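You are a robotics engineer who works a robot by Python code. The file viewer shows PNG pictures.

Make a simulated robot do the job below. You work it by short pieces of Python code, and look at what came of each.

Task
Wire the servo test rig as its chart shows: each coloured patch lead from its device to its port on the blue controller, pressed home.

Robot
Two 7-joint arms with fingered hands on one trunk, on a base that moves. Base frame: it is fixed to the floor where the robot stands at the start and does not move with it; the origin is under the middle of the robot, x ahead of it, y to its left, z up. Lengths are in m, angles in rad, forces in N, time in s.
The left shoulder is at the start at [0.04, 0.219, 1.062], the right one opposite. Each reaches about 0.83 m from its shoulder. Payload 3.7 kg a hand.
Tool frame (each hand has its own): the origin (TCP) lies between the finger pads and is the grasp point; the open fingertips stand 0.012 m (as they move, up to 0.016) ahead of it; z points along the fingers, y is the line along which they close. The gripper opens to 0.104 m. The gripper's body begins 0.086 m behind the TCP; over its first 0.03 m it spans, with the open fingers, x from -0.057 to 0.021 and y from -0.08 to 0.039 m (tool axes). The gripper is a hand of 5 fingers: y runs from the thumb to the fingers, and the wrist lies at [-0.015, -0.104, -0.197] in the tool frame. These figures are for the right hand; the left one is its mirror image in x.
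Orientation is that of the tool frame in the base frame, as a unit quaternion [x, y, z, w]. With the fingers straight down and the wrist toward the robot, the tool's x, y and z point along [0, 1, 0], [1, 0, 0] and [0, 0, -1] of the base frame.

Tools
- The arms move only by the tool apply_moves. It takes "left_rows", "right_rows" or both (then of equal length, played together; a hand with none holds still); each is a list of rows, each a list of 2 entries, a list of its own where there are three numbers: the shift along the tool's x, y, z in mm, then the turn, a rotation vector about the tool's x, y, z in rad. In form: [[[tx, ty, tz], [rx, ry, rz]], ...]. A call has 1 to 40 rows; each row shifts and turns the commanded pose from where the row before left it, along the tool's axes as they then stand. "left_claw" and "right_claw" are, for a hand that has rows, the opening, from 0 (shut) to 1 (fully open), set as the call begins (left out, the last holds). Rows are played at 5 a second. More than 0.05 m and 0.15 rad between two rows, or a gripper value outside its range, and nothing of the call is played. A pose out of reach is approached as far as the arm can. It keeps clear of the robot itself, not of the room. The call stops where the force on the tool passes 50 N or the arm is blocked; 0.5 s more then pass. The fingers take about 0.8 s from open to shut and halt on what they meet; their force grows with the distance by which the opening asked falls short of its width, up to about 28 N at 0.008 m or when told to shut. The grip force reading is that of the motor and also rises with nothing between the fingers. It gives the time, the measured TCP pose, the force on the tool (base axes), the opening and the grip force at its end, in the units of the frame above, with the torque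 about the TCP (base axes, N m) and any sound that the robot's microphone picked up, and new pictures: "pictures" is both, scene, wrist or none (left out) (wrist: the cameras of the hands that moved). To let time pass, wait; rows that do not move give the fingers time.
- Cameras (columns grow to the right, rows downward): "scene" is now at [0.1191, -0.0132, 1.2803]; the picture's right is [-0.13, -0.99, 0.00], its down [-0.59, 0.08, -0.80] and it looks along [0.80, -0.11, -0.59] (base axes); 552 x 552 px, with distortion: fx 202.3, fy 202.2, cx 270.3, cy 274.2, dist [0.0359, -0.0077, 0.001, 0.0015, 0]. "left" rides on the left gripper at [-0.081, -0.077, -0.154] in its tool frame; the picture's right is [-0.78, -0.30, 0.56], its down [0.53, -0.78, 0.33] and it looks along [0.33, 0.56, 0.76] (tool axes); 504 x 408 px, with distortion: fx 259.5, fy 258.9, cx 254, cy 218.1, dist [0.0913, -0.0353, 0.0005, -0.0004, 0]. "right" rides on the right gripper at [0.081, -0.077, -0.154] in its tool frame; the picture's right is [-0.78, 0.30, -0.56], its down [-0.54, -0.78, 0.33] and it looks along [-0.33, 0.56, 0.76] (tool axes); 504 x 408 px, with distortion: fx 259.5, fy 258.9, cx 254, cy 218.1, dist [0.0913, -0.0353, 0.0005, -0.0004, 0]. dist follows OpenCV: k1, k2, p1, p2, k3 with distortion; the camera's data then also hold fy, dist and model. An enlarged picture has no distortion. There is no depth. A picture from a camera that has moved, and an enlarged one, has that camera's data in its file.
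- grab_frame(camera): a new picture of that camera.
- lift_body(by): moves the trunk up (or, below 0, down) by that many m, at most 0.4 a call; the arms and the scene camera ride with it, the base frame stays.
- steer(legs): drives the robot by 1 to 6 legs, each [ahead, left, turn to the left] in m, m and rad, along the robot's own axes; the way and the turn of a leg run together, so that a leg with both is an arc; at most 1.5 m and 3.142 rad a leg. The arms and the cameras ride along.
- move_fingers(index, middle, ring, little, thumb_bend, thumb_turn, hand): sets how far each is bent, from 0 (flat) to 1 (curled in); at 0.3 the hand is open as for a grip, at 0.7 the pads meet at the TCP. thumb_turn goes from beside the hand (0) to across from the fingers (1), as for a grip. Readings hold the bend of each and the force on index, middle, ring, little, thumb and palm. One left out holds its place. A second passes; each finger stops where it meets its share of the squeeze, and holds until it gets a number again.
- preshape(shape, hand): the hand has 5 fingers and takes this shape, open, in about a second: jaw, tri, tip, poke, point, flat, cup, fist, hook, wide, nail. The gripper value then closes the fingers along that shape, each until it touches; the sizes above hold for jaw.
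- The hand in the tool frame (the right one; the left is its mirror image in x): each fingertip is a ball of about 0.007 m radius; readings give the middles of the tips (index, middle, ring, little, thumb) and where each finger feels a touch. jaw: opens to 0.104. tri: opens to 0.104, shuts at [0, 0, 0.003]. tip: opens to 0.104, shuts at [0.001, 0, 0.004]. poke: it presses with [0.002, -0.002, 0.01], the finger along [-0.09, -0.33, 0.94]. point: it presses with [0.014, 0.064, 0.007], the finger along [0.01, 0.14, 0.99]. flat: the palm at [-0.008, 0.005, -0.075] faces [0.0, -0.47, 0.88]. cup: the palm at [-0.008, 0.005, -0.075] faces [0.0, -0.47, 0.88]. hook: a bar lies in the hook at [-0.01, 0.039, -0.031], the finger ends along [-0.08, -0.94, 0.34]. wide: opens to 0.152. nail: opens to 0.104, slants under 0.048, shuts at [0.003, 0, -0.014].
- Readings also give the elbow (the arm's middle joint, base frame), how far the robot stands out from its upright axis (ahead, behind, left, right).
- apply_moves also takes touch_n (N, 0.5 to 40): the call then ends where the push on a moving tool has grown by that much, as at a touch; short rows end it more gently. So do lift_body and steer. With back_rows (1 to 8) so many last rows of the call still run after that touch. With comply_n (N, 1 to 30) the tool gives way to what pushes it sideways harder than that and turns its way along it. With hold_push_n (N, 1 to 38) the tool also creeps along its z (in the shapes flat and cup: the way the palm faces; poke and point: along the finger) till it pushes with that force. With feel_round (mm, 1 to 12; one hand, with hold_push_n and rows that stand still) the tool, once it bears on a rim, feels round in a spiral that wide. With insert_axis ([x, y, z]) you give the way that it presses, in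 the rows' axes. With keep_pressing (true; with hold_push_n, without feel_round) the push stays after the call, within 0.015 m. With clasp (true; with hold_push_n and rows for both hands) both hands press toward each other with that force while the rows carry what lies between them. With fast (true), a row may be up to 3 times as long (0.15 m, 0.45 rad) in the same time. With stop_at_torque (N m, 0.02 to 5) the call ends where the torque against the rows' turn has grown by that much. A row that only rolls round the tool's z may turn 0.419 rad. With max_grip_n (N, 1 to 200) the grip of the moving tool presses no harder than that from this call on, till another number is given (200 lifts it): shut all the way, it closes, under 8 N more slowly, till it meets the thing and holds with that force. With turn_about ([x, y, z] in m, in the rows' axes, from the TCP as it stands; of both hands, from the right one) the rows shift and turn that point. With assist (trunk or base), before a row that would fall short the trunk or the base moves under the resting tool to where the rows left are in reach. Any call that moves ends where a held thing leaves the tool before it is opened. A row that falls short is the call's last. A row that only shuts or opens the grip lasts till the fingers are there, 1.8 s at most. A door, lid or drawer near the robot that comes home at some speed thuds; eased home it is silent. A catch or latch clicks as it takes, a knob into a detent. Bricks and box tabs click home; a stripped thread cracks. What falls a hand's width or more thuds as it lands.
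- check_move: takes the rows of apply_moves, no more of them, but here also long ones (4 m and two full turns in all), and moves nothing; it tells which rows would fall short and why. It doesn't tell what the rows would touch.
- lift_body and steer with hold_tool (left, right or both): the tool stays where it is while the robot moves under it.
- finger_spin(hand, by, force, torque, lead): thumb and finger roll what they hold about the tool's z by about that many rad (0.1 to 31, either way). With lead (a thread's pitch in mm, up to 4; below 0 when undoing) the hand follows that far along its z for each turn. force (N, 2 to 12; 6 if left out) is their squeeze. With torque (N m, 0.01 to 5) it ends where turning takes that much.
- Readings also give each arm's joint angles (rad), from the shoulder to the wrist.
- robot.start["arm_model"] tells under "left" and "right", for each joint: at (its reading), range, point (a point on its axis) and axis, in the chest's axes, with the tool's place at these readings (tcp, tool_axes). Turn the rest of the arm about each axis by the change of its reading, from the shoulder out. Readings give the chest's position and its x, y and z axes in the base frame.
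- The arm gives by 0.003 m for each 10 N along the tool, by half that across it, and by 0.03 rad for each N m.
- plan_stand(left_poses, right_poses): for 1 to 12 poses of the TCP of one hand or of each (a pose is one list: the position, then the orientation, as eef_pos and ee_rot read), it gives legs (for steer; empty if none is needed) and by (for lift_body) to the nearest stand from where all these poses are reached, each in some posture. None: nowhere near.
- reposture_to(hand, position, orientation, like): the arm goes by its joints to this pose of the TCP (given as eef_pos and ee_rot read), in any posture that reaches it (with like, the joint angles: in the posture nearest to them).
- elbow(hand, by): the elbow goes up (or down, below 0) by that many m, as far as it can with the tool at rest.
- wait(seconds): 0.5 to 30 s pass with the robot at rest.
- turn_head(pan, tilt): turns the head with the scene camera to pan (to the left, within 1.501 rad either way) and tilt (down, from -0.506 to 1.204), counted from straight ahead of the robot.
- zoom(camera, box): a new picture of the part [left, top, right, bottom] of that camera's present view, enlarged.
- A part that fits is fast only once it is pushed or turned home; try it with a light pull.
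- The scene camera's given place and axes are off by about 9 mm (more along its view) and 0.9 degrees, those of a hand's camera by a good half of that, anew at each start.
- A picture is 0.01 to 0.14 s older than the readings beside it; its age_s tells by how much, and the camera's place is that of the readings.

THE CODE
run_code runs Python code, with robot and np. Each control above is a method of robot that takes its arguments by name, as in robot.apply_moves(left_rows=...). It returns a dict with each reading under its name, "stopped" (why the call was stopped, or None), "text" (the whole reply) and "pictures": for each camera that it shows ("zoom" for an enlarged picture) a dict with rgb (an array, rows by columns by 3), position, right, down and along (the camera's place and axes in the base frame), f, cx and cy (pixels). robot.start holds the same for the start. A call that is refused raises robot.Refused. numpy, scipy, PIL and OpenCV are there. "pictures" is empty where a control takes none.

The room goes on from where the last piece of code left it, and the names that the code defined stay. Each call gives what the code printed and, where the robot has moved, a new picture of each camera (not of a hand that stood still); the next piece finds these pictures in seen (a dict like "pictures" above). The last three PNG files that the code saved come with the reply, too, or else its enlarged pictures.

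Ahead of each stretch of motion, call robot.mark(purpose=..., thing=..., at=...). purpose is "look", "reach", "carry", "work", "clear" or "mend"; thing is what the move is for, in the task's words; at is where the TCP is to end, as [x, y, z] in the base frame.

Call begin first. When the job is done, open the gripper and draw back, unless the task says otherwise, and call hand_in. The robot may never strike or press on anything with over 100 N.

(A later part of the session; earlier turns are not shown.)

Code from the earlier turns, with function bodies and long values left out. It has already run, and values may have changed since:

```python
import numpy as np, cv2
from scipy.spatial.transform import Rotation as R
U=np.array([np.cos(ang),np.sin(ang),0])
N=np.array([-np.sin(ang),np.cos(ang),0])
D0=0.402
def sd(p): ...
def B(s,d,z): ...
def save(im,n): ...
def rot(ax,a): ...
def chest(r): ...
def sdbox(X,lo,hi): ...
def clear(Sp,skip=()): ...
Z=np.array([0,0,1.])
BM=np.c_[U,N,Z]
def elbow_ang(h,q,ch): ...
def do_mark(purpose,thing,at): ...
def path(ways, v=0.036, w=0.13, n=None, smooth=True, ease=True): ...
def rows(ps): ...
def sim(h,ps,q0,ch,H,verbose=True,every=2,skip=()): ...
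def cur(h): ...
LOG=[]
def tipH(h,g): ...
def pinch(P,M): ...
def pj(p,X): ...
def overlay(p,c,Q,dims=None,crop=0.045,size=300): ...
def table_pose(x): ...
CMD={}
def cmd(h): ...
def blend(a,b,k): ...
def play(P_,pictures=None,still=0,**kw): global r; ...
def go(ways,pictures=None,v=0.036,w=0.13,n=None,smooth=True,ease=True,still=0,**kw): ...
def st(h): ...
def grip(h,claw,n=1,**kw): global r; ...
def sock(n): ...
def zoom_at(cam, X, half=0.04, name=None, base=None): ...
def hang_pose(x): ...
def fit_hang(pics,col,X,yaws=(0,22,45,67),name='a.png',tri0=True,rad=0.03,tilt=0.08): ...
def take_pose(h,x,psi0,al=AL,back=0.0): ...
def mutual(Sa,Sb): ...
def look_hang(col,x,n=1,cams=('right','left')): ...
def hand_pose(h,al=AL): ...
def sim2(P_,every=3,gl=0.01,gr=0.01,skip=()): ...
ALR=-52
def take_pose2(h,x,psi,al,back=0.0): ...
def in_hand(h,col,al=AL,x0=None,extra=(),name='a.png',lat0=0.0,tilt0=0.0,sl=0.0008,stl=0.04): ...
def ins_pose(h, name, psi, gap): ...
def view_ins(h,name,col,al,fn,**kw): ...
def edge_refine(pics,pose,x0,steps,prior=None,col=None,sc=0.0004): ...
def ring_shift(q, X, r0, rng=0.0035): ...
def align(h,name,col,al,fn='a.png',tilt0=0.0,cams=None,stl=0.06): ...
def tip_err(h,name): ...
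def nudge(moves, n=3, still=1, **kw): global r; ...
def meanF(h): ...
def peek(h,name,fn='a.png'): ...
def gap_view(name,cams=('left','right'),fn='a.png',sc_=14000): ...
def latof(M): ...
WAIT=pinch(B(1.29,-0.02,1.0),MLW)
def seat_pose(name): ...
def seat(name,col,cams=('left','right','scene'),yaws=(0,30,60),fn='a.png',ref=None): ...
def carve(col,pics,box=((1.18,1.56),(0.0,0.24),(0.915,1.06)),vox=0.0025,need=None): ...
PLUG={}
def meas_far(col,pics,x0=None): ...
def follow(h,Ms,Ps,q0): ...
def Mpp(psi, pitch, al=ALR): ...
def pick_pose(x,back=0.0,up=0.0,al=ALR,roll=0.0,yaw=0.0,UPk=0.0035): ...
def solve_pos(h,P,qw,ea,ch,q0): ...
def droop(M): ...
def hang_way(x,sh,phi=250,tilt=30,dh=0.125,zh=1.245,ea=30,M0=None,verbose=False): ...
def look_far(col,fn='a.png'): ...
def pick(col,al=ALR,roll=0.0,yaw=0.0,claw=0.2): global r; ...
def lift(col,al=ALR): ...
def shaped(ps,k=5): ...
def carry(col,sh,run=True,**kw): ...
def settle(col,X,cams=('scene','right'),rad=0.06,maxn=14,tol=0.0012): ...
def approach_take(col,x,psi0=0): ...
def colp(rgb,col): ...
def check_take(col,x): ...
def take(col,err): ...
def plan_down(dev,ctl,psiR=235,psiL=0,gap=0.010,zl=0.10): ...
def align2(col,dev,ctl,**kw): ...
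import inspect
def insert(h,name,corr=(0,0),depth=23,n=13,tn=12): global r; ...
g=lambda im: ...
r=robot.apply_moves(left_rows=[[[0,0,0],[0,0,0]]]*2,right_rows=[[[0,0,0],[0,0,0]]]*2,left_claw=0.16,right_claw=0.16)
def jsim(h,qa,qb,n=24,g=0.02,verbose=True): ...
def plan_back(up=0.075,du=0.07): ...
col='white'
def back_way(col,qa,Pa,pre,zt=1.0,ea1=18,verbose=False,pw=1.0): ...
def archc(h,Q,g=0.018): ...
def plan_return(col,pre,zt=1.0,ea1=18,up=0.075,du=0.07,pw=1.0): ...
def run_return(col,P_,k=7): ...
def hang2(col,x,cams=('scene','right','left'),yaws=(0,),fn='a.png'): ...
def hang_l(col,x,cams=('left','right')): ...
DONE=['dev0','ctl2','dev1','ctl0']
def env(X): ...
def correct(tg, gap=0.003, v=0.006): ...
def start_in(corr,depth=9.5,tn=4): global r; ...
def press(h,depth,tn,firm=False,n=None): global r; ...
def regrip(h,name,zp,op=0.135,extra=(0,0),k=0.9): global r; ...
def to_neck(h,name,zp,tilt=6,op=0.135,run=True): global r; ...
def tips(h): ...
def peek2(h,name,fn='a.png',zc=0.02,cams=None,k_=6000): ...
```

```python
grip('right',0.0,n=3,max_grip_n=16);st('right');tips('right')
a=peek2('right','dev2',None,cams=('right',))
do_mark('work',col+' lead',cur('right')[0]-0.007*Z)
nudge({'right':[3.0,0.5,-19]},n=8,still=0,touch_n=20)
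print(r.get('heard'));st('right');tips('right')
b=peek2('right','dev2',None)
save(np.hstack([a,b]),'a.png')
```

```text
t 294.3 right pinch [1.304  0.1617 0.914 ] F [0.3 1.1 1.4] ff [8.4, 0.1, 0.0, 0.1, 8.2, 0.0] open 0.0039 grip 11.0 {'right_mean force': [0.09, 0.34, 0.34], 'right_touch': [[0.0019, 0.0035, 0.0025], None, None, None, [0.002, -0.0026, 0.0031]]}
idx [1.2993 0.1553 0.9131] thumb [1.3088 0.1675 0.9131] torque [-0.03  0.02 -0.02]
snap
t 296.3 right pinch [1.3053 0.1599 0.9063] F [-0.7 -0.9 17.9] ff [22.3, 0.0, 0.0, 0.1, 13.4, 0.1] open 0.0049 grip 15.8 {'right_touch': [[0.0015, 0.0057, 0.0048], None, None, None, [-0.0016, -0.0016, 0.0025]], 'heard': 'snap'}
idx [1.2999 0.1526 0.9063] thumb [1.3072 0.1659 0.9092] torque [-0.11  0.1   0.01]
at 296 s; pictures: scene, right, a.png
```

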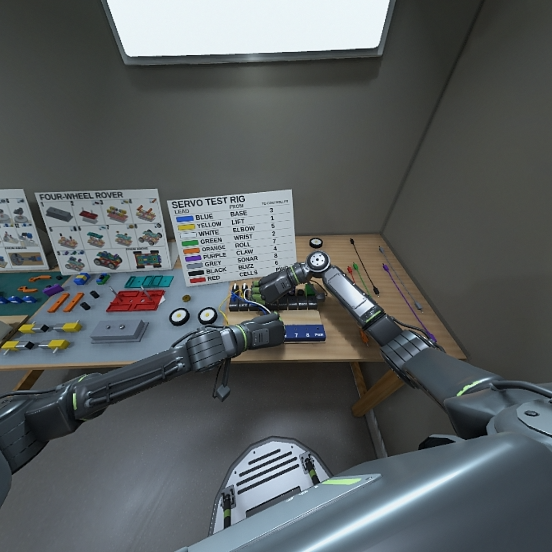

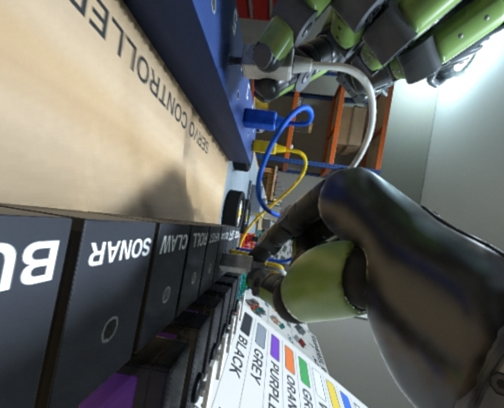

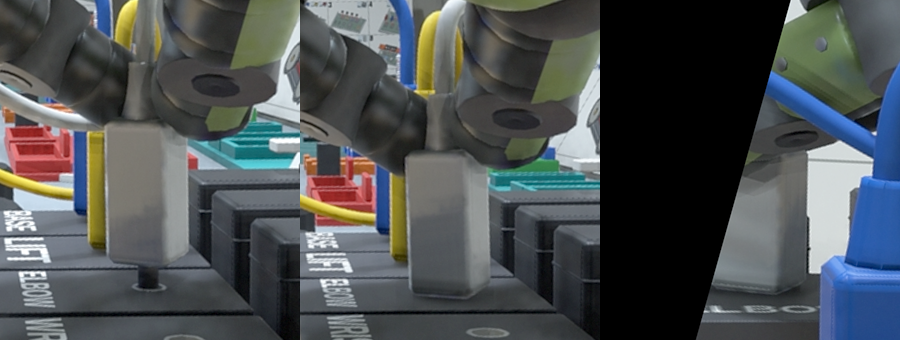

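```python
tips('left')
press('left',18,15);tips('left')
peek2('left','ctl4');
```

```text
idx [1.3757 0.0552 0.8996] thumb [1.3565 0.0565 0.8999] torque [0.02 0.   0.  ]
stopped None heard snap
t 298.2 left pinch [1.3688 0.0541 0.8913] F [-1.4  0.9 14.6] ff [22.4, 0.1, 0.0, 0.1, 24.9, 0.0] open 0.0047 grip 24.3 {'left_touch': [[-0.0003, 0.0069, 0.0047], None, None, None, [0.0024, -0.0039, 0.0028]], 'heard': 'snap'}
idx [1.3784 0.0539 0.8901] thumb [1.3601 0.055  0.8922] torque [ 0.02 -0.1   0.  ]
at 298 s; pictures: scene, left, a.png
```

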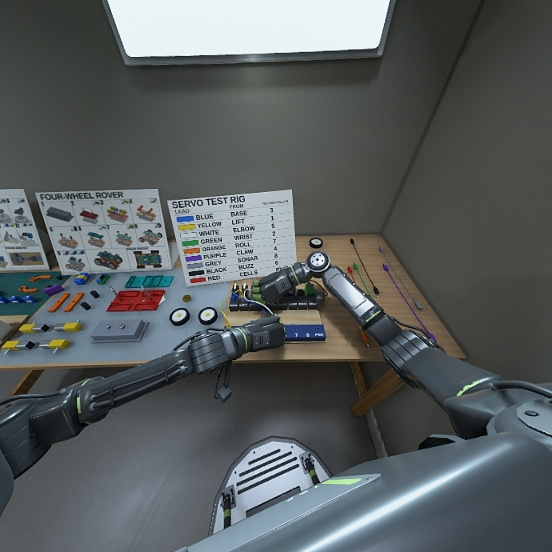

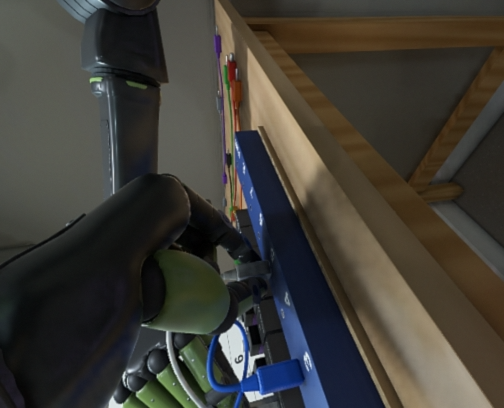

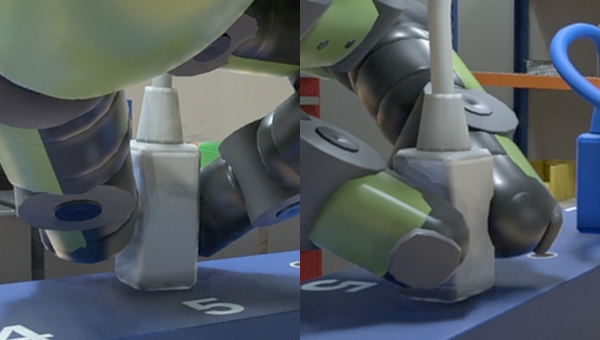

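```python
def pull(mv):
    do_mark('work',col+' lead',cur('left')[0]+0.003*Z)
    nudge(mv,n=4,still=3)
    for h in mv: print(h,'mean F',np.round(meanF(h),1),r.get('heard'));st(h)
pull({'left':[0,0,17.5],'right':[-2.5,-0.3,17]})
save(np.hstack([gap_view('dev2',fn=None),gap_view('ctl4',fn=None)]),'a.png')
```

```text
left mean F [-0.8  0.6 -7.3] None
t 299.8 left pinch [1.3675 0.0557 0.8977] F [-1.2  0.1 -7.1] ff [22.5, 0.0, 0.1, 0.1, 23.5, 0.1] open 0.0046 grip 24.2 {'left_mean force': [-0.29, 0.95, -7.27], 'left_touch': [[-0.0009, 0.0066, 0.0044], None, None, None, [-0.0026, -0.0051, 0.0026]]}
right mean F [-3.2  2.6  0.1] None
t 299.8 right pinch [1.303  0.162  0.9116] F [-4.7  3.2 -0.2] ff [8.4, 0.0, 0.1, 0.1, 8.0, 0.0] open 0.0043 grip 15.4 {'right_mean force': [-0.95, 4.02, 0.08], 'right_touch': [[0.0038, 0.0024, -0.0003], None, None, None, [0.0018, -0.0023, -0.0019]]}
at 300 s; pictures: scene, right, left, a.png
```

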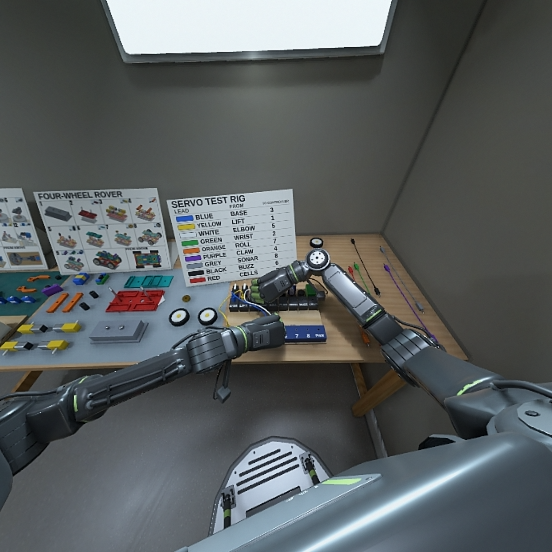

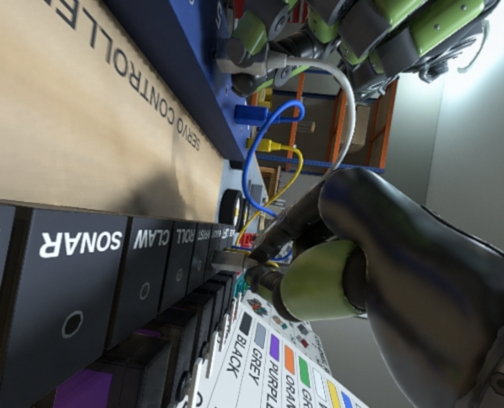

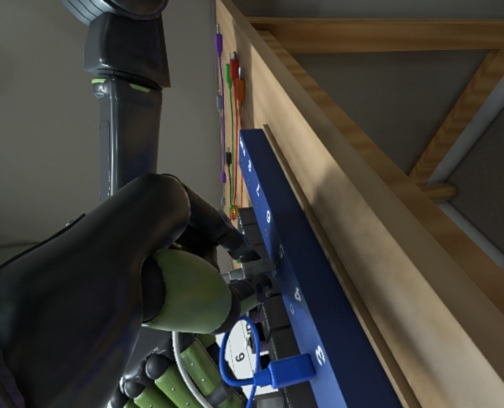

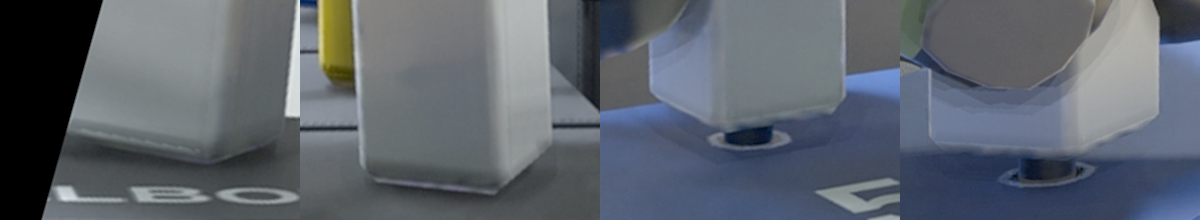

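```python
nudge({'left':[0,0,-13],'right':[-1.5,1,0]},n=4,still=1)
print(r.get('heard'));st('left')
a=gap_view('ctl4',fn=None)
def release():
    global r
    do_mark('clear',col+' lead',cur('left')[0])
    r=robot.apply_moves(left_rows=[[[0,0,0],[0,0,0]]]*2,right_rows=[[[0,0,0],[0,0,0]]]*2,left_claw=0.16,right_claw=0.16);LOG.append(r);st('left');st('right')
if r['left_contact_force'][2]>1.5: release()
save(np.vstack([np.hstack([a,gap_view('ctl4',fn=None)]),np.hstack([gap_view('dev2',fn=None),gap_view('ctl2',fn=None)])]),'a.png')
q=zoom_at('scene',B(1.34,0.11,0.92),0.11);save(cv2.resize(q['rgb'],(600,600)),'b.png')
```

```text
None
t 301.1 left pinch [1.3693 0.0551 0.8939] F [-1.6 -1.9  9. ] ff [24.0, 0.1, 0.0, 0.0, 25.3, 0.0] open 0.0046 grip 24.2 {'left_touch': [[-0.0002, 0.0075, 0.0034], None, None, None, [0.0018, -0.0042, 0.0029]]}
t 303.8 left pinch [1.3703 0.0554 0.8959] F [ 0.3 -0.1 -0.5] ff [0.0, 0.1, 0.1, 0.0, 0.1, 0.1] open 0.0188 grip 0.1 {'left_mean force': [-0.71, 0.05, 0.11]}
t 303.8 right pinch [1.301  0.165  0.9127] F [0.5 0.4 0.3] ff [0.0, 0.1, 0.0, 0.1, 0.0, 0.0] open 0.0166 grip 0.1 {'right_mean force': [-0.56, 0.87, -0.12]}
at 304 s; pictures: scene, right, left, a.png, b.png
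```

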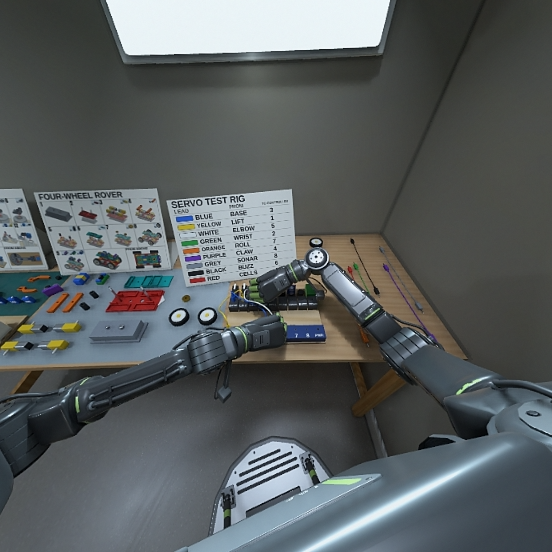

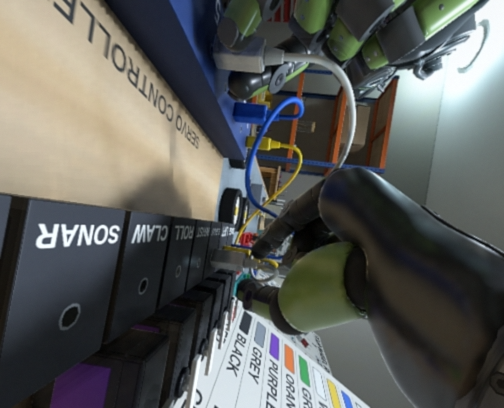

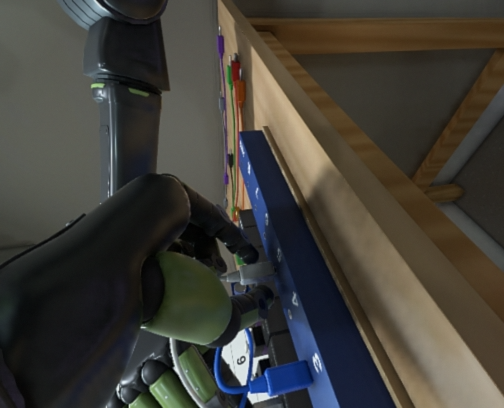

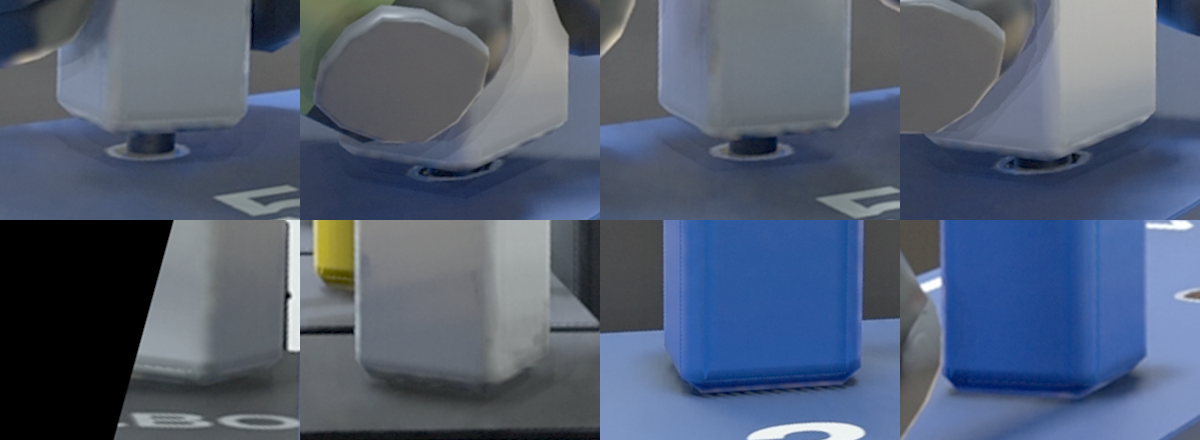

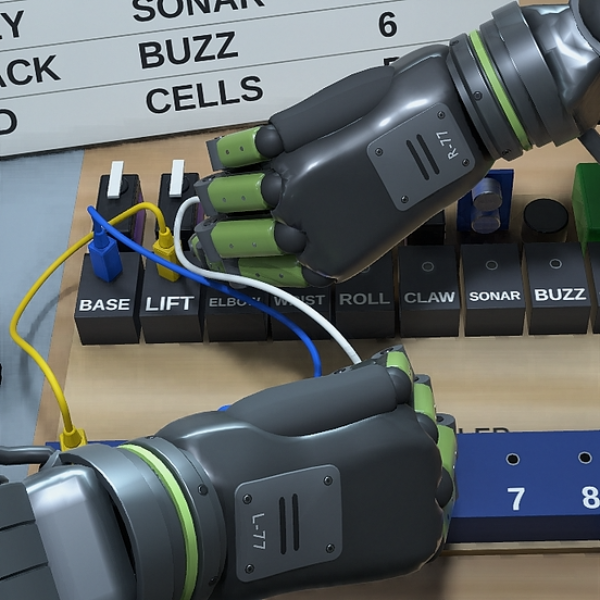

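```python
do_mark('mend',col+' lead',cur('left')[0]+0.002*Z)
nudge({'left':[-1.2,-1.0,4.0]},n=1,still=0)
grip('left',0.0,n=3,max_grip_n=26);st('left');tips('left')
nudge({'left':[0,0,-15]},n=6,still=0,touch_n=16)
print('heard',r.get('heard'));st('left');tips('left')
gap_view('ctl4');
```

```text
t 306.1 left pinch [1.3664 0.0546 0.8898] F [-1.   0.8 -0.9] ff [23.9, 0.0, 0.0, 0.0, 24.4, 0.0] open 0.0074 grip 26.1 {'left_mean force': [-0.18, -0.33, 0.2], 'left_touch': [[-0.0008, 0.0084, 0.0032], None, None, None, [0.0, -0.0032, 0.0014]]}
idx [1.378  0.0535 0.8897] thumb [1.3592 0.0541 0.8898] torque [ 0.02  0.02 -0.04]
STOPPED stopped in row 6 (left hand): the force on the tool changed by as much as was asked; the commanded p
heard None
t 308.0 left pinch [1.367  0.0538 0.8873] F [-1.5 -0.   2.5] ff [23.4, 0.0, 0.0, 0.1, 24.8, 0.0] open 0.0075 grip 26.1 {'left_touch': [[0.0001, 0.0086, 0.0031], None, None, None, [0.0003, -0.0026, 0.002]]}
idx [1.3786 0.0528 0.8871] thumb [1.3592 0.0542 0.8885] torque [-0.01 -0.07  0.02]
at 308 s; pictures: scene, left, a.png
```

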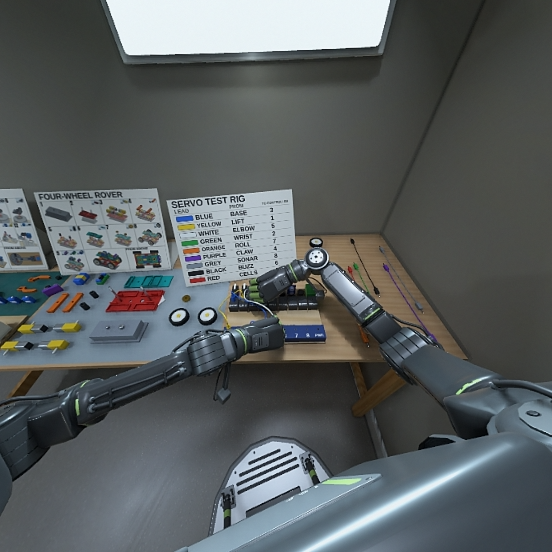

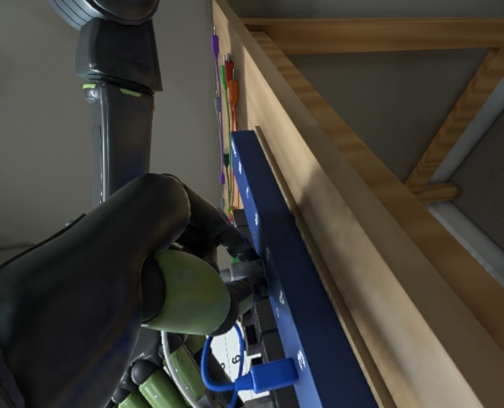

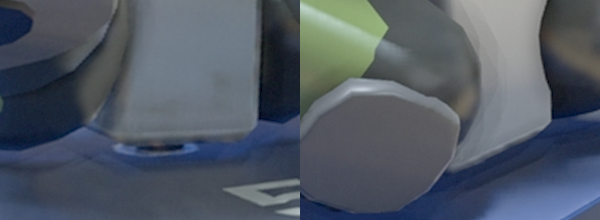

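```python
CMD.pop('left',None)
to_neck('left','ctl4',0.9115,tilt=2)
tips('left');peek2('left','ctl4');
```

```text
left 5 rows; end q [ 0.91  0.46 -1.49  1.97  0.48 -0.55 -0.48] elbow 68 min|q6| 0.53 {'table': (0.029, 0, 0), 'ctl': (-0.0013, 0, 0), 'plugs': (0.0202, 5, 0)}
between arms (0.05, 36, 22, 0)
t 309.5 left pinch [1.3687 0.0533 0.9126] F [-0.4  0.6 -0.6] ff [0.0, 0.1, 0.0, 0.1, 0.0, 0.0] open 0.0145 grip 0.2 {}
idx [1.3831 0.0517 0.9126] thumb [1.3548 0.0542 0.9124] torque [-0.02  0.05  0.02]
at 309 s; pictures: scene, left, a.png
```

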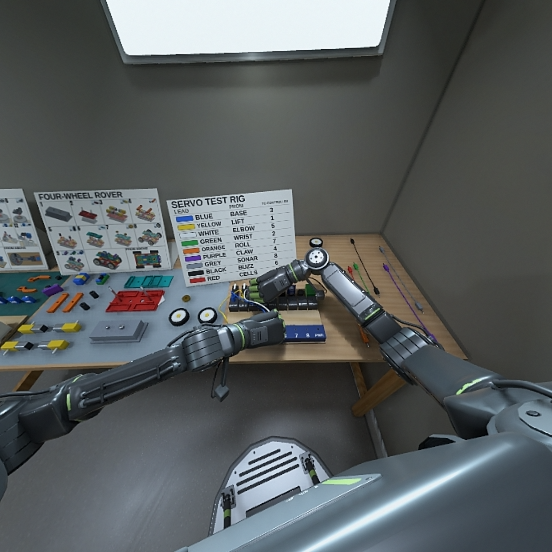

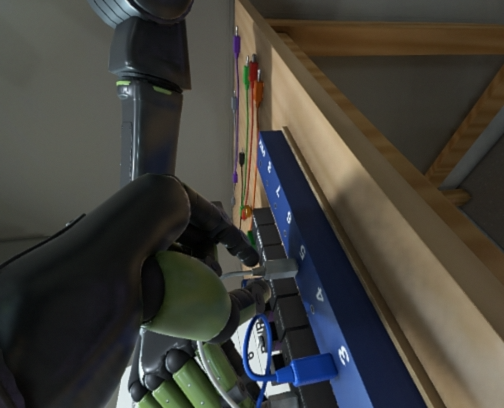

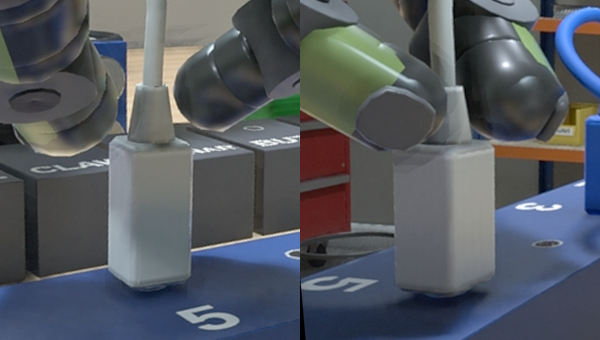

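```python
nudge({'left':[0,0,-2]},n=1,still=2,left_claw=0.0,max_grip_n=16);st('left')
do_mark('work',col+' lead',cur('left')[0]-0.004*Z)
nudge({'left':[0,0,-15]},n=6,still=0,touch_n=17)
print('heard',r.get('heard'));st('left');tips('left')
save(np.hstack([gap_view('ctl4',fn=None),peek2('left','ctl4',None)[60:280]]),'a.png')
```

```text
t 310.6 left pinch [1.3681 0.0545 0.9104] F [0.3 0.6 0.8] ff [6.5, 0.0, 0.0, 0.0, 6.0, 0.1] open 0.0072 grip 9.9 {'left_mean force': [0.22, -0.31, 0.5], 'left_touch': [[-0.0034, 0.0044, 0.0027], None, None, None, [-0.0021, -0.0029, 0.0021]]}
STOPPED stopped in row 6 (left hand): the force on the tool changed by as much as was asked; the commanded p
heard None
t 312.5 left pinch [1.3729 0.0559 0.9094] F [-0.9  1.9  4.3] ff [12.9, 0.0, 0.0, 0.0, 10.9, 0.0] open 0.0045 grip 16.3 {'left_touch': [[-0.0045, 0.0018, 0.0028], None, None, None, [0.0003, -0.0028, -0.0018]]}
idx [1.3785 0.0528 0.908 ] thumb [1.366  0.0576 0.9125] torque [-0.01 -0.07 -0.03]
at 313 s; pictures: scene, left, a.png
```

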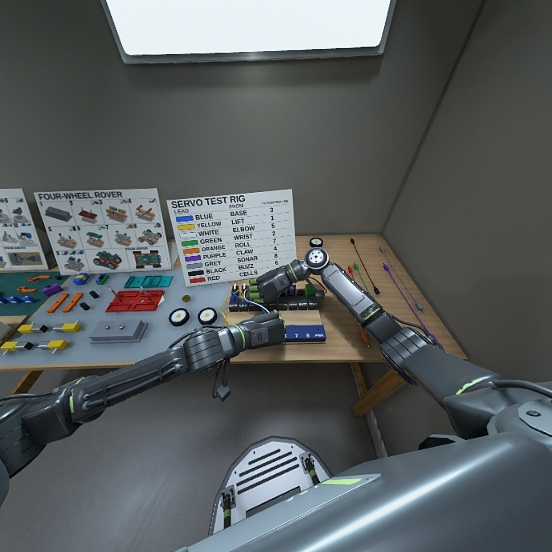

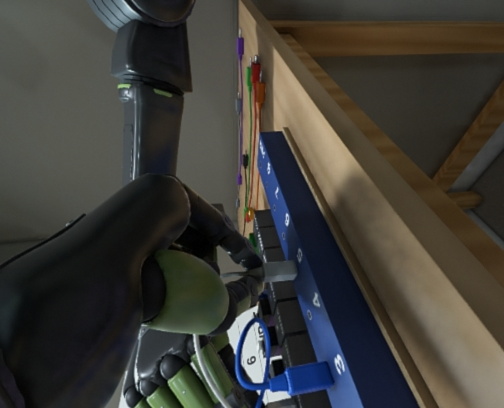

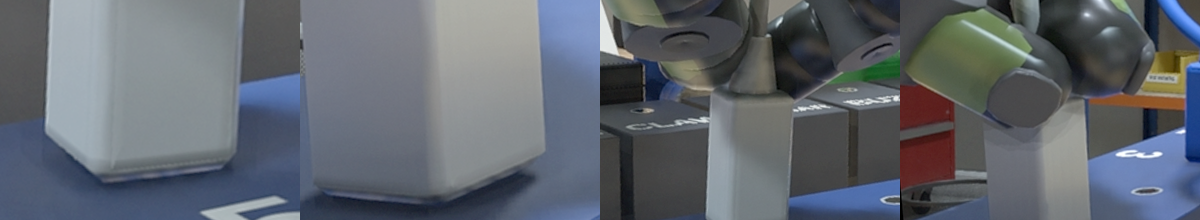

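```python
do_mark('clear',col+' lead',cur('left')[0])
nudge({'left':[-2,-1.5,2]},n=1,still=1,left_claw=0.16);st('left')
def gapz(name,cam,sc_=22000):
    X=sock(name);q=zoom_at(cam,X+0.003*Z,0.016);u=pj(q,(X+0.002*Z)[None])[0];k=q['f']/((X-q['position'])@q['along']);sc=sc_/k
    dn=pj(q,(X-0.002*Z)[None])[0]-u;a=np.arctan2(dn[0],dn[1]);A=sc*np.array([[np.cos(a),-np.sin(a)],[np.sin(a),np.cos(a)]]);A=np.c_[A,np.array([200,90])-A@u]
    im=cv2.warpAffine(np.ascontiguousarray(q['rgb']),A,(400,220),flags=cv2.INTER_CUBIC);im=(255*(im/255.)**0.55).astype(np.uint8)
    v=q['position']-X;cv2.putText(im,'%s %s el%.1f'%(name,cam,np.degrees(np.arcsin(v[2]/np.linalg.norm(v)))),(5,18),0,0.55,(255,0,0),2);return im
L=[('ctl4','left'),('ctl4','right'),('ctl2','left'),('ctl2','right'),('ctl0','right'),('dev2','right'),('dev1','right'),('dev0','right'),('dev2','left')]
ims=[gapz(*l) for l in L];save(np.vstack([np.hstack(ims[i:i+3]) for i in(0,3,6)]),'a.png')
```

```text
t 313.4 left pinch [1.3705 0.0527 0.9087] F [-0.  -0.3  0. ] ff [0.1, 0.0, 0.1, 0.0, 0.0, 0.0] open 0.0188 grip 0.1 {}
at 313 s; pictures: scene, left, a.png
```

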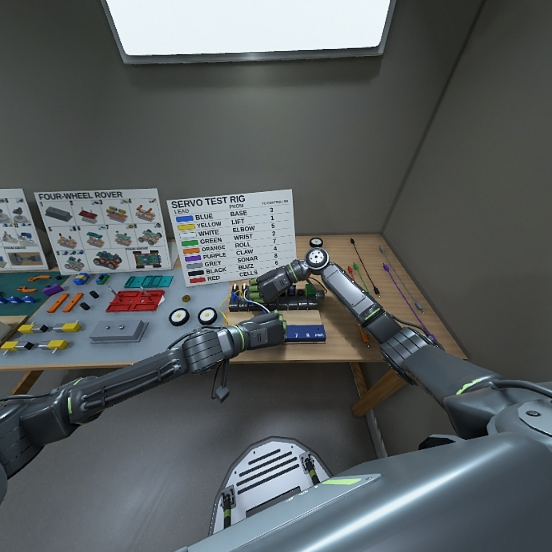

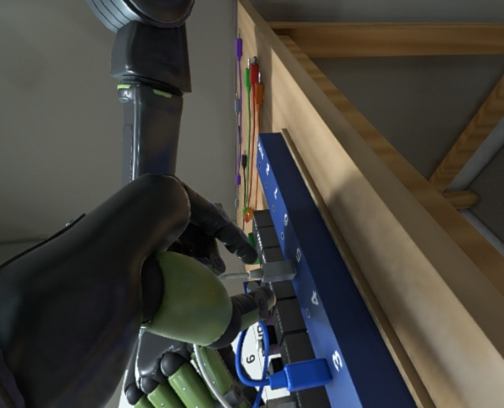

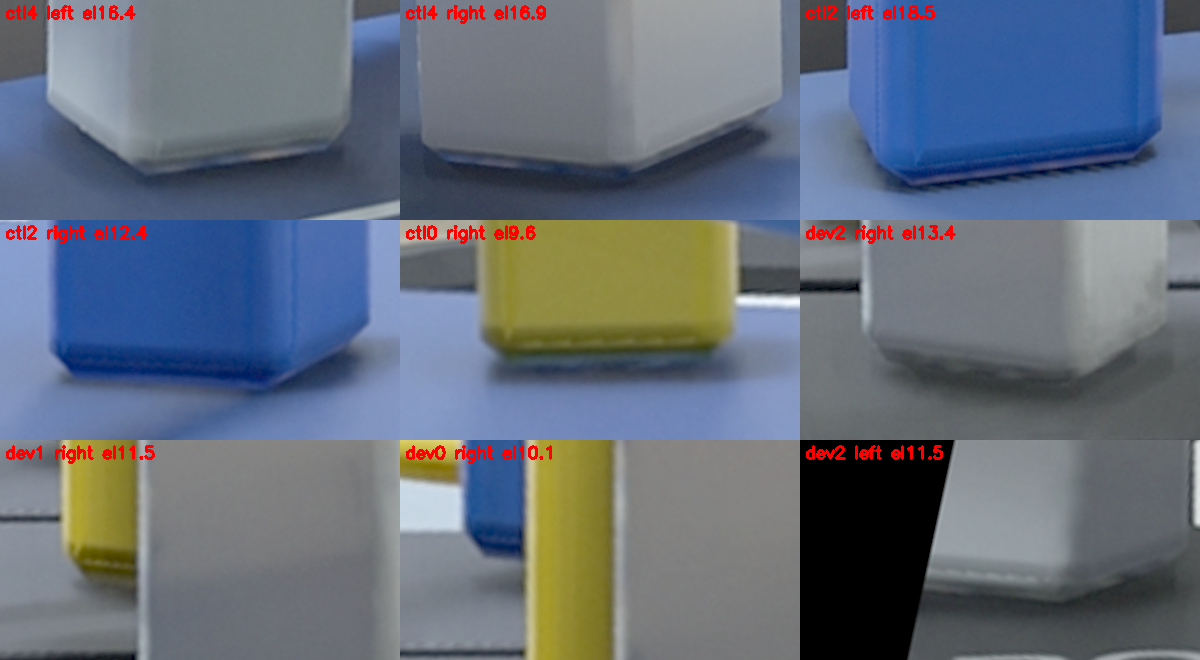

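```python
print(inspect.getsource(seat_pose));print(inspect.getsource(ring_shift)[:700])
def gapfit(name,col,cams,refs,yaws,fn=None):
    X=sock(name);pics=[];f=seat_pose(name);inf=[]
    for cam in cams:
        base=robot.grab_frame(camera=cam)['pictures'][cam]
        q=zoom_at(cam,X+0.010*Z,0.05,base=base);ds=[]
        for ref in refs:
            try: d_,s_,k=ring_shift(q,sock(ref),0.0035 if ref[-1]=='8' else 0.0026)
            except Exception: continue
            inf.append((cam,ref,np.round(1000*d_/k,1).tolist(),round(float(s_),2)))
            if s_>0.75: ds.append(d_)
        if ds: d_=np.mean(ds,0);pics.append(dict(q,cx=q['cx']+d_[0],cy=q['cy']+d_[1]))
    if not pics: print(name,'no ref',inf);return None
    pr=lambda x:0.5*((x[2]/0.03)**2+(x[3]/0.03)**2+(x[4]/0.0003)**2+(x[5]/0.0003)**2);best=None
    for y_ in yaws:
        x,sc=edge_refine(pics,f,[0.0005,y_,0,0,0,0],[.002,10,.03,.03,.0006,.0006],pr,col,0.0007);x,sc=edge_refine(pics,f,x,[.001,5,.02,.02,.0004,.0004],pr,col,0.0003)
        if best is None or sc>best[1]: best=(x,sc)
    x,sc=best;print(name,col,'gap mm %.2f yaw %.0f sc %.0f'%(1000*x[0],x[1],sc),inf)
    return np.hstack([overlay(q,*f(x),crop=0.024,size=220) for q in pics])
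o=[gapfit('ctl4','white',('left','right'),('ctl3','ctl5'),(0,15)),gapfit('ctl2','blue',('left','right'),('ctl1','ctl3'),(45,60)),gapfit('ctl0','yellow',('right',),('ctl1',),(0,15))]
save(np.hstack([a for a in o if a is not None]),'a.png')
```

```text
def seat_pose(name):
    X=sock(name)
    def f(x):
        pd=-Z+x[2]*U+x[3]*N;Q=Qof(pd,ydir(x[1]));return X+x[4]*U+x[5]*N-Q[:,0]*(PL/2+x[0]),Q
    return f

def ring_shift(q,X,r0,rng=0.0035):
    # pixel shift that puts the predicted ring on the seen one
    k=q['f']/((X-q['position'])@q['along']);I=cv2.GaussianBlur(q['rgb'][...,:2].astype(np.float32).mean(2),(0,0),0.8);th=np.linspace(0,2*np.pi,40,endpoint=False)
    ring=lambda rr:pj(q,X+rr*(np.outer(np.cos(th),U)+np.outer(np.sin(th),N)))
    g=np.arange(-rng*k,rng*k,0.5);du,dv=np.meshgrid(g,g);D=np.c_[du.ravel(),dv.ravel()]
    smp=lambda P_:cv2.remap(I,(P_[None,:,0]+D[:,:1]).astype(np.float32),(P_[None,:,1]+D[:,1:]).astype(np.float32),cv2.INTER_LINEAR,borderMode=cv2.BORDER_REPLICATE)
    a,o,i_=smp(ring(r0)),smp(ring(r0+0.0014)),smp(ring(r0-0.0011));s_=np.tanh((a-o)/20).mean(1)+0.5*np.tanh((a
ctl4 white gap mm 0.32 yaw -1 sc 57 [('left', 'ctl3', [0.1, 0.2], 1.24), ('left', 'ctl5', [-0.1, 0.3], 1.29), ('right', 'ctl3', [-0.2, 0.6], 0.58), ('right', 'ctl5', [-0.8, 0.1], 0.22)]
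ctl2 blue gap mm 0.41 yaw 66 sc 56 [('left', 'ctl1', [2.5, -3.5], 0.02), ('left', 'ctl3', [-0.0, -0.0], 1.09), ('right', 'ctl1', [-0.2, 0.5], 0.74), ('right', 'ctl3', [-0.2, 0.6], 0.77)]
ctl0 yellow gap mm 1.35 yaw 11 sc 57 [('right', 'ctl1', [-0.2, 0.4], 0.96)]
at 313 s; pictures: a.png
```

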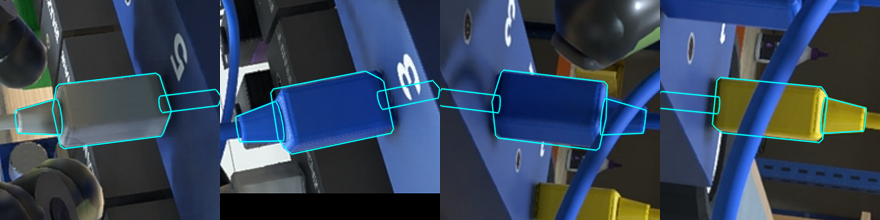

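```python
DONE+=['dev2','ctl4'];LOOSE=['green','orange','purple','grey','black','red']
env1=env
def env(X):
    E=env1(X);Y=np.c_[X@U,X@N-D0,X[:,2]]
    for c_ in LOOSE:
        if c_==col: continue
        c,Q=table_pose(PLUG[c_]);Lc=(X-c)@Q;w=0.0062 if c_=='red' else 0.00525;E[c_]=sdbox(Lc,[-0.02,-w,-w],[0.012,w,w])
    E['nut']=np.maximum(np.hypot(Y[:,0]-1.633,Y[:,1]-0.269)-0.012,Y[:,2]-0.862);return E
prev='white';col='green';x=PLUG[col];print({k:np.round(v,4) for k,v in PLUG.items()})
def pickclear(x,g,**kw):
    p,M=pick_pose(x,**kw);H=tipH('right',g);Sp=np.c_[H[:,:3]@M.T+p+0.002*Z,H[:,3]];return {k:v for k,v in clear(Sp).items() if v[0]<0.02}
for g in(0.021,0.017):print(g,pickclear(x,g))
pre=pick_pose(x,0.03,0.015)
P_,Q=plan_return(col,pre,ea1=18)
for i in range(0,len(Q['right']),4): print(i,np.round(sd(P_['right'][i][0]),3),np.round(Q['right'][i],2),'%.0f'%elbow_ang('right',Q['right'][i],chest(r)))
q=zoom_at('scene',B(1.70,0.22,0.86),0.24);save(cv2.resize(q['rgb'],(600,600)),'b.png')
```

```text
{'white': array([ 1.5452,  0.3176, 90.6138]), 'orange': array([ 1.6059,  0.3249, 92.2208]), 'red': array([ 1.6687,  0.3165, 88.8751]), 'green': array([ 1.6966,  0.3353, 91.3329]), 'yellow': array([ 1.7583,  0.343 , 89.1472]), 'purple': array([ 1.8081,  0.3236, 90.6095]), 'grey': array([ 1.8342,  0.4338, 92.9815]), 'black': array([ 1.7313,  0.5001, 89.5699])}
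0.021 {'table': (0.003, 0), 'red': (-0.0054, 1)}
0.017 {'table': (0.003, 0), 'red': (-0.005, 1)}
left 36 rows; end q [ 0.99  0.71 -1.36  2.46  0.53 -0.94 -0.37] elbow 71 min|q6| 0.53 {'table': (0.0494, 0, 0), 'ctl': (0.0191, 0, 0), 'plugs': (0.0018, 0, 0), 'torso': (0.047, 47, 8), 'margin': (0.05, 0, 11)}
right 36 rows; end q [ 0.41  0.31  0.14  1.51 -0.48 -1.41  1.81] elbow 13 min|q6| 1.14 {'dev': (0.0236, 0, 0), 'servo': (0.0077, 0, 0), 'plugs': (0.0066, 12, 0), 'wall': (0.0394, 61, 18), 'red': (0.0275, 0, 36), 'nut': (0.0357, 2, 36), 'table': (0.0396, 0, 36)}
between arms (0.05, 36, 22, 1)
want [ 0.41  0.36  0.08  1.49 -0.44 -1.43  1.87] arch [-0.04, -0.033, -0.019, 0.011, 0.053, 0.075, 0.097, 0.121, 0.145, 0.17, 0.197, 0.224, 0.24, 0.245, 0.252, 0.26, 0.249, 0.222, 0.195]
0 [1.303 0.164 0.915] [ 0.54  0.45 -0.4   1.42  1.68 -1.31 -2.29] 36
4 [1.341 0.15  0.936] [ 0.48  0.54 -0.34  1.55  1.73 -1.35 -2.23] 39
8 [1.414 0.152 0.991] [ 0.44  0.72 -0.21  1.7   1.83 -1.39 -2.05] 44
12 [1.469 0.188 0.994] [ 0.46  0.87 -0.22  1.8   1.59 -1.24 -1.43] 51
16 [1.515 0.213 1.003] [ 0.45  0.95 -0.21  1.88  1.28 -1.17 -0.75] 54
20 [1.556 0.236 1.003] [ 0.39  0.94 -0.13  1.9   0.98 -1.17 -0.15] 53
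24 [1.594 0.257 1.   ] [ 0.34  0.85 -0.03  1.9   0.66 -1.27  0.39] 46
28 [1.63  0.276 0.988] [ 0.33  0.7   0.05  1.87  0.32 -1.38  0.85] 37
32 [1.666 0.295 0.954] [ 0.34  0.5   0.12  1.76 -0.05 -1.44  1.28] 25
36 [1.697 0.311 0.899] [ 0.41  0.31  0.14  1.51 -0.48 -1.41  1.81] 13
at 313 s; pictures: b.png
```

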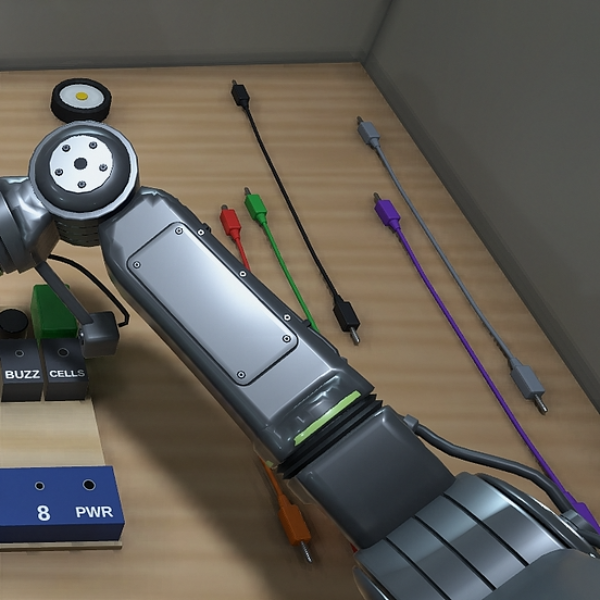

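```python
H=tipH('right',0.017);print(np.round(H[:8],4))
for al in(-52,-60,-66):
    for roll in(0,10,-10):
        for up in(0.0035,0.0,-0.003):
            p,M=pick_pose(x,al=al,roll=roll,UPk=up);Sp=np.c_[H[:,:3]@M.T+p,H[:,3]];dz=0.8525-(Sp[:,2]-Sp[:,3]).min();Sp[:,2]+=dz
            c=clear(Sp);print(al,roll,up,'pinch z %.4f'%(0.858+dz),'red',c['red'],'thumb z %.4f'%Sp[0,2])
```

```text
[[ 0.     -0.017   0.003   0.007 ]
 [ 0.     -0.0201 -0.0032  0.0078]
 [ 0.     -0.0233 -0.0093  0.0087]
 [ 0.     -0.0264 -0.0155  0.0095]
 [ 0.     -0.0264 -0.0155  0.0095]
 [ 0.     -0.0279 -0.0259  0.01  ]
 [ 0.     -0.0293 -0.0363  0.0105]
 [ 0.     -0.0308 -0.0467  0.011 ]]
-52 0 0.0035 pinch z 0.8595 red (-0.0054, 1) thumb z 0.8595
-52 0 0.0 pinch z 0.8595 red (-0.0042, 1) thumb z 0.8595
-52 0 -0.003 pinch z 0.8595 red (-0.0017, 1) thumb z 0.8595
-52 10 0.0035 pinch z 0.8625 red (-0.0006, 0) thumb z 0.8654
-52 10 0.0 pinch z 0.8625 red (0.0013, 1) thumb z 0.8654
-52 10 -0.003 pinch z 0.8625 red (0.0025, 1) thumb z 0.8654
-52 -10 0.0035 pinch z 0.8625 red (-0.0062, 1) thumb z 0.8595
-52 -10 0.0 pinch z 0.8625 red (-0.0047, 1) thumb z 0.8595
-52 -10 -0.003 pinch z 0.8625 red (-0.0029, 2) thumb z 0.8595
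-60 0 0.0035 pinch z 0.8595 red (-0.005, 1) thumb z 0.8595
-60 0 0.0 pinch z 0.8595 red (-0.0035, 1) thumb z 0.8595
-60 0 -0.003 pinch z 0.8595 red (-0.0009, 1) thumb z 0.8595
-60 10 0.0035 pinch z 0.8625 red (-0.0006, 0) thumb z 0.8654
-60 10 0.0 pinch z 0.8625 red (0.0016, 0) thumb z 0.8654
-60 10 -0.003 pinch z 0.8625 red (0.0033, 1) thumb z 0.8654
-60 -10 0.0035 pinch z 0.8625 red (-0.0058, 1) thumb z 0.8595
-60 -10 0.0 pinch z 0.8625 red (-0.004, 1) thumb z 0.8595
-60 -10 -0.003 pinch z 0.8625 red (-0.0015, 2) thumb z 0.8595
-66 0 0.0035 pinch z 0.8595 red (-0.0047, 1) thumb z 0.8595
-66 0 0.0 pinch z 0.8595 red (-0.0028, 1) thumb z 0.8595
-66 0 -0.003 pinch z 0.8595 red (-0.0003, 1) thumb z 0.8595
-66 10 0.0035 pinch z 0.8625 red (-0.0006, 0) thumb z 0.8654
-66 10 0.0 pinch z 0.8625 red (0.0016, 0) thumb z 0.8654
-66 10 -0.003 pinch z 0.8625 red (0.0039, 1) thumb z 0.8654
-66 -10 0.0035 pinch z 0.8625 red (-0.0056, 1) thumb z 0.8595
-66 -10 0.0 pinch z 0.8625 red (-0.0033, 1) thumb z 0.8595
-66 -10 -0.003 pinch z 0.8625 red (-0.0006, 1) thumb z 0.8595
at 313 s; pictures: none, as the robot has not moved
```

```python
def pick(col,al=ALR,roll=0.0,yaw=0.0,claw=0.2,UPk=0.0035,ds=0.0):
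    global r
    x=np.array(PLUG[col])+[ds,0,0];kw=dict(al=al,roll=roll,yaw=yaw,UPk=UPk)
    go({'right':[pick_pose(x,0.006,0.016,**kw),pick_pose(x,0,0.008,**kw)]},v=0.012,right_claw=claw)
    p,M=pick_pose(x,**kw);c=cmd('right');ps=[c]+[(p+0.001*k*Z,M) for k in(6,4,2.5,1,0,-1)]
    play({'right':ps},touch_n=3);st('right')
    if (cur('right')[0]+cur('right')[1]@[0,0,0.003])[2]>0.8622: print('too high');return False
    grip('right',0.0,n=4,max_grip_n=24);st('right');return True
pre=pick_pose(x,0.03,0.015,UPk=0)
import io,contextlib
def trial(**kw):
    f=io.StringIO()
    with contextlib.redirect_stdout(f): P_,Q=plan_return(col,pre,**kw)
    ch=chest(r);print(kw,[l for l in f.getvalue().split('\n') if l.startswith('right')][0],'max elbow %.0f'%max(elbow_ang('right',q,ch) for q in Q['right']));return P_,Q
for kw in(dict(pw=0.6),dict(pw=1.5),dict(pw=1.0,ea1=5),dict(pw=0.75,ea1=5,zt=0.985)): trial(**kw)
```

```text
{'pw': 0.6} right 38 rows; end q [ 0.51  0.03  0.47  1.49 -0.74 -1.22  1.55] elbow -12 min|q6| 1.20 {'dev': (0.0236, 0, 0), 'servo': (0.0077, 0, 0), 'plugs': (0.0066, 12, 0), 'torso': (0.024, 56, 38), 'red': (0.0274, 0, 38), 'nut': (0.0358, 2, 38), 'table': (0.0396, 0, 38)} max elbow 53
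{'pw': 1.5} right 36 rows; end q [ 0.43  0.61 -0.22  1.49 -0.19 -1.51  2.12] elbow 40 min|q6| 1.02 {'dev': (0.0236, 0, 0), 'servo': (0.0077, 0, 0), 'plugs': (0.0066, 12, 0), 'wall': (0.012, 61, 25), 'red': (0.0274, 0, 36), 'nut': (0.0358, 2, 36), 'table': (0.0396, 0, 36)} max elbow 62
{'pw': 1.0, 'ea1': 5} right 36 rows; end q [ 0.44  0.2   0.26  1.49 -0.58 -1.34  1.71] elbow 4 min|q6| 1.07 {'dev': (0.0236, 0, 0), 'servo': (0.0077, 0, 0), 'plugs': (0.0066, 12, 0), 'wall': (0.0383, 61, 18), 'red': (0.0274, 0, 36), 'nut': (0.0358, 2, 36), 'table': (0.0396, 0, 36)} max elbow 54
{'pw': 0.75, 'ea1': 5, 'zt': 0.985} right 37 rows; end q [ 0.5   0.06  0.43  1.49 -0.71 -1.25  1.58] elbow -10 min|q6| 1.13 {'dev': (0.0236, 0, 0), 'servo': (0.0077, 0, 0), 'plugs': (0.0066, 12, 0), 'torso': (0.028, 56, 37), 'red': (0.0274, 0, 37), 'nut': (0.0358, 2, 37), 'table': (0.0396, 0, 37)} max elbow 53
at 313 s; pictures: none, as the robot has not moved
```

```python
def plan_return(col,pre,zt=1.0,ea1=18,pw=1.0,wl=None):
    pr,Mr=cur('right');pl,Ml=cur('left');l=latof(Mr);ch=chest(r)
    wr=[cmd('right'),(pr+0.013*l+0.008*Z,Mr),(pr+0.018*l+0.015*U+0.032*Z,Mr),(pr+0.02*l+0.06*U+(0.972-pr[2])*Z,Mr)]
    qa=sim('right',path({'right':wr},v=0.022,w=0.1)['right'],r['right_joint angles'],ch,tipH('right',0.018),verbose=False)[-1]
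    bw,qp=back_way(col,qa,wr[-1][0]+Mr@[0,0,0.003],pre,zt,ea1,pw=pw)
    a=path({'right':wr[:3]},v=0.012,ease=False)['right'];b=path({'right':wr[2:]+bw},v=0.03,w=0.147,ease=False)['right'];ps=a+b[1:]
    ll=latof(Ml);wl=wl or [cmd('left'),(pl+0.02*ll+0.004*Z,Ml),(pl+0.05*ll+0.03*Z,Ml),WAIT];pl_=path({'left':wl},v=0.018,w=0.08)['left'];pl_=pl_+[pl_[-1]]*(len(ps)-len(pl_))
    P_={'left':pl_,'right':ps};Q=sim2(P_,gl=0.018,gr=0.018);print('want',np.round(qp,2));return P_,Q
CMD.clear()
P_,Q=plan_return(col,pre,pw=0.92)
c=robot.check_move(left_rows=rows(P_['left']),right_rows=rows(P_['right']))['text'].split('\n')[0];print(c)
if c.startswith('every'):
    run_return(col,P_,k=6)
    look_far(col)
    q=zoom_at('scene',B(1.33,0.11,0.9),0.13);save(cv2.resize(q['rgb'],(600,600)),'b.png')
```

```text
left 35 rows; end q [ 0.99  0.71 -1.36  2.46  0.53 -0.94 -0.37] elbow 71 min|q6| 0.53 {'table': (0.0494, 0, 0), 'ctl': (0.0191, 0, 0), 'plugs': (0.0018, 0, 0), 'torso': (0.047, 47, 8), 'margin': (0.05, 0, 11)}
right 35 rows; end q [ 0.44  0.21  0.25  1.49 -0.57 -1.35  1.72] elbow 5 min|q6| 1.16 {'dev': (0.0236, 0, 0), 'servo': (0.0077, 0, 0), 'plugs': (0.0066, 12, 0), 'red': (0.0274, 0, 35), 'nut': (0.0358, 2, 35), 'table': (0.0396, 0, 35)}
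between arms (0.05, 36, 22, 1)
want [ 0.42  0.36  0.08  1.48 -0.44 -1.43  1.87]
every row is in reach
[-0.7  0.1  0.2] [-0.6  0.1  0.1] None
t 321.4 right pinch [1.6964 0.3178 0.8966] F [-0.2 -0.4 -0.4] ff [0.1, 0.1, 0.0, 0.1, 0.0, 0.0] open 0.0194 grip 0.0 {}
[ 0.438  0.234  0.218  1.484 -0.552 -1.361  1.759] elbow 7 [ 1.6023 -0.1003  0.9539]
green was [ 1.6966  0.3353 91.3329] now [ 1.6977  0.3352 92.7519] 36
at 321 s; pictures: scene, right, left, a.png, b.png
```

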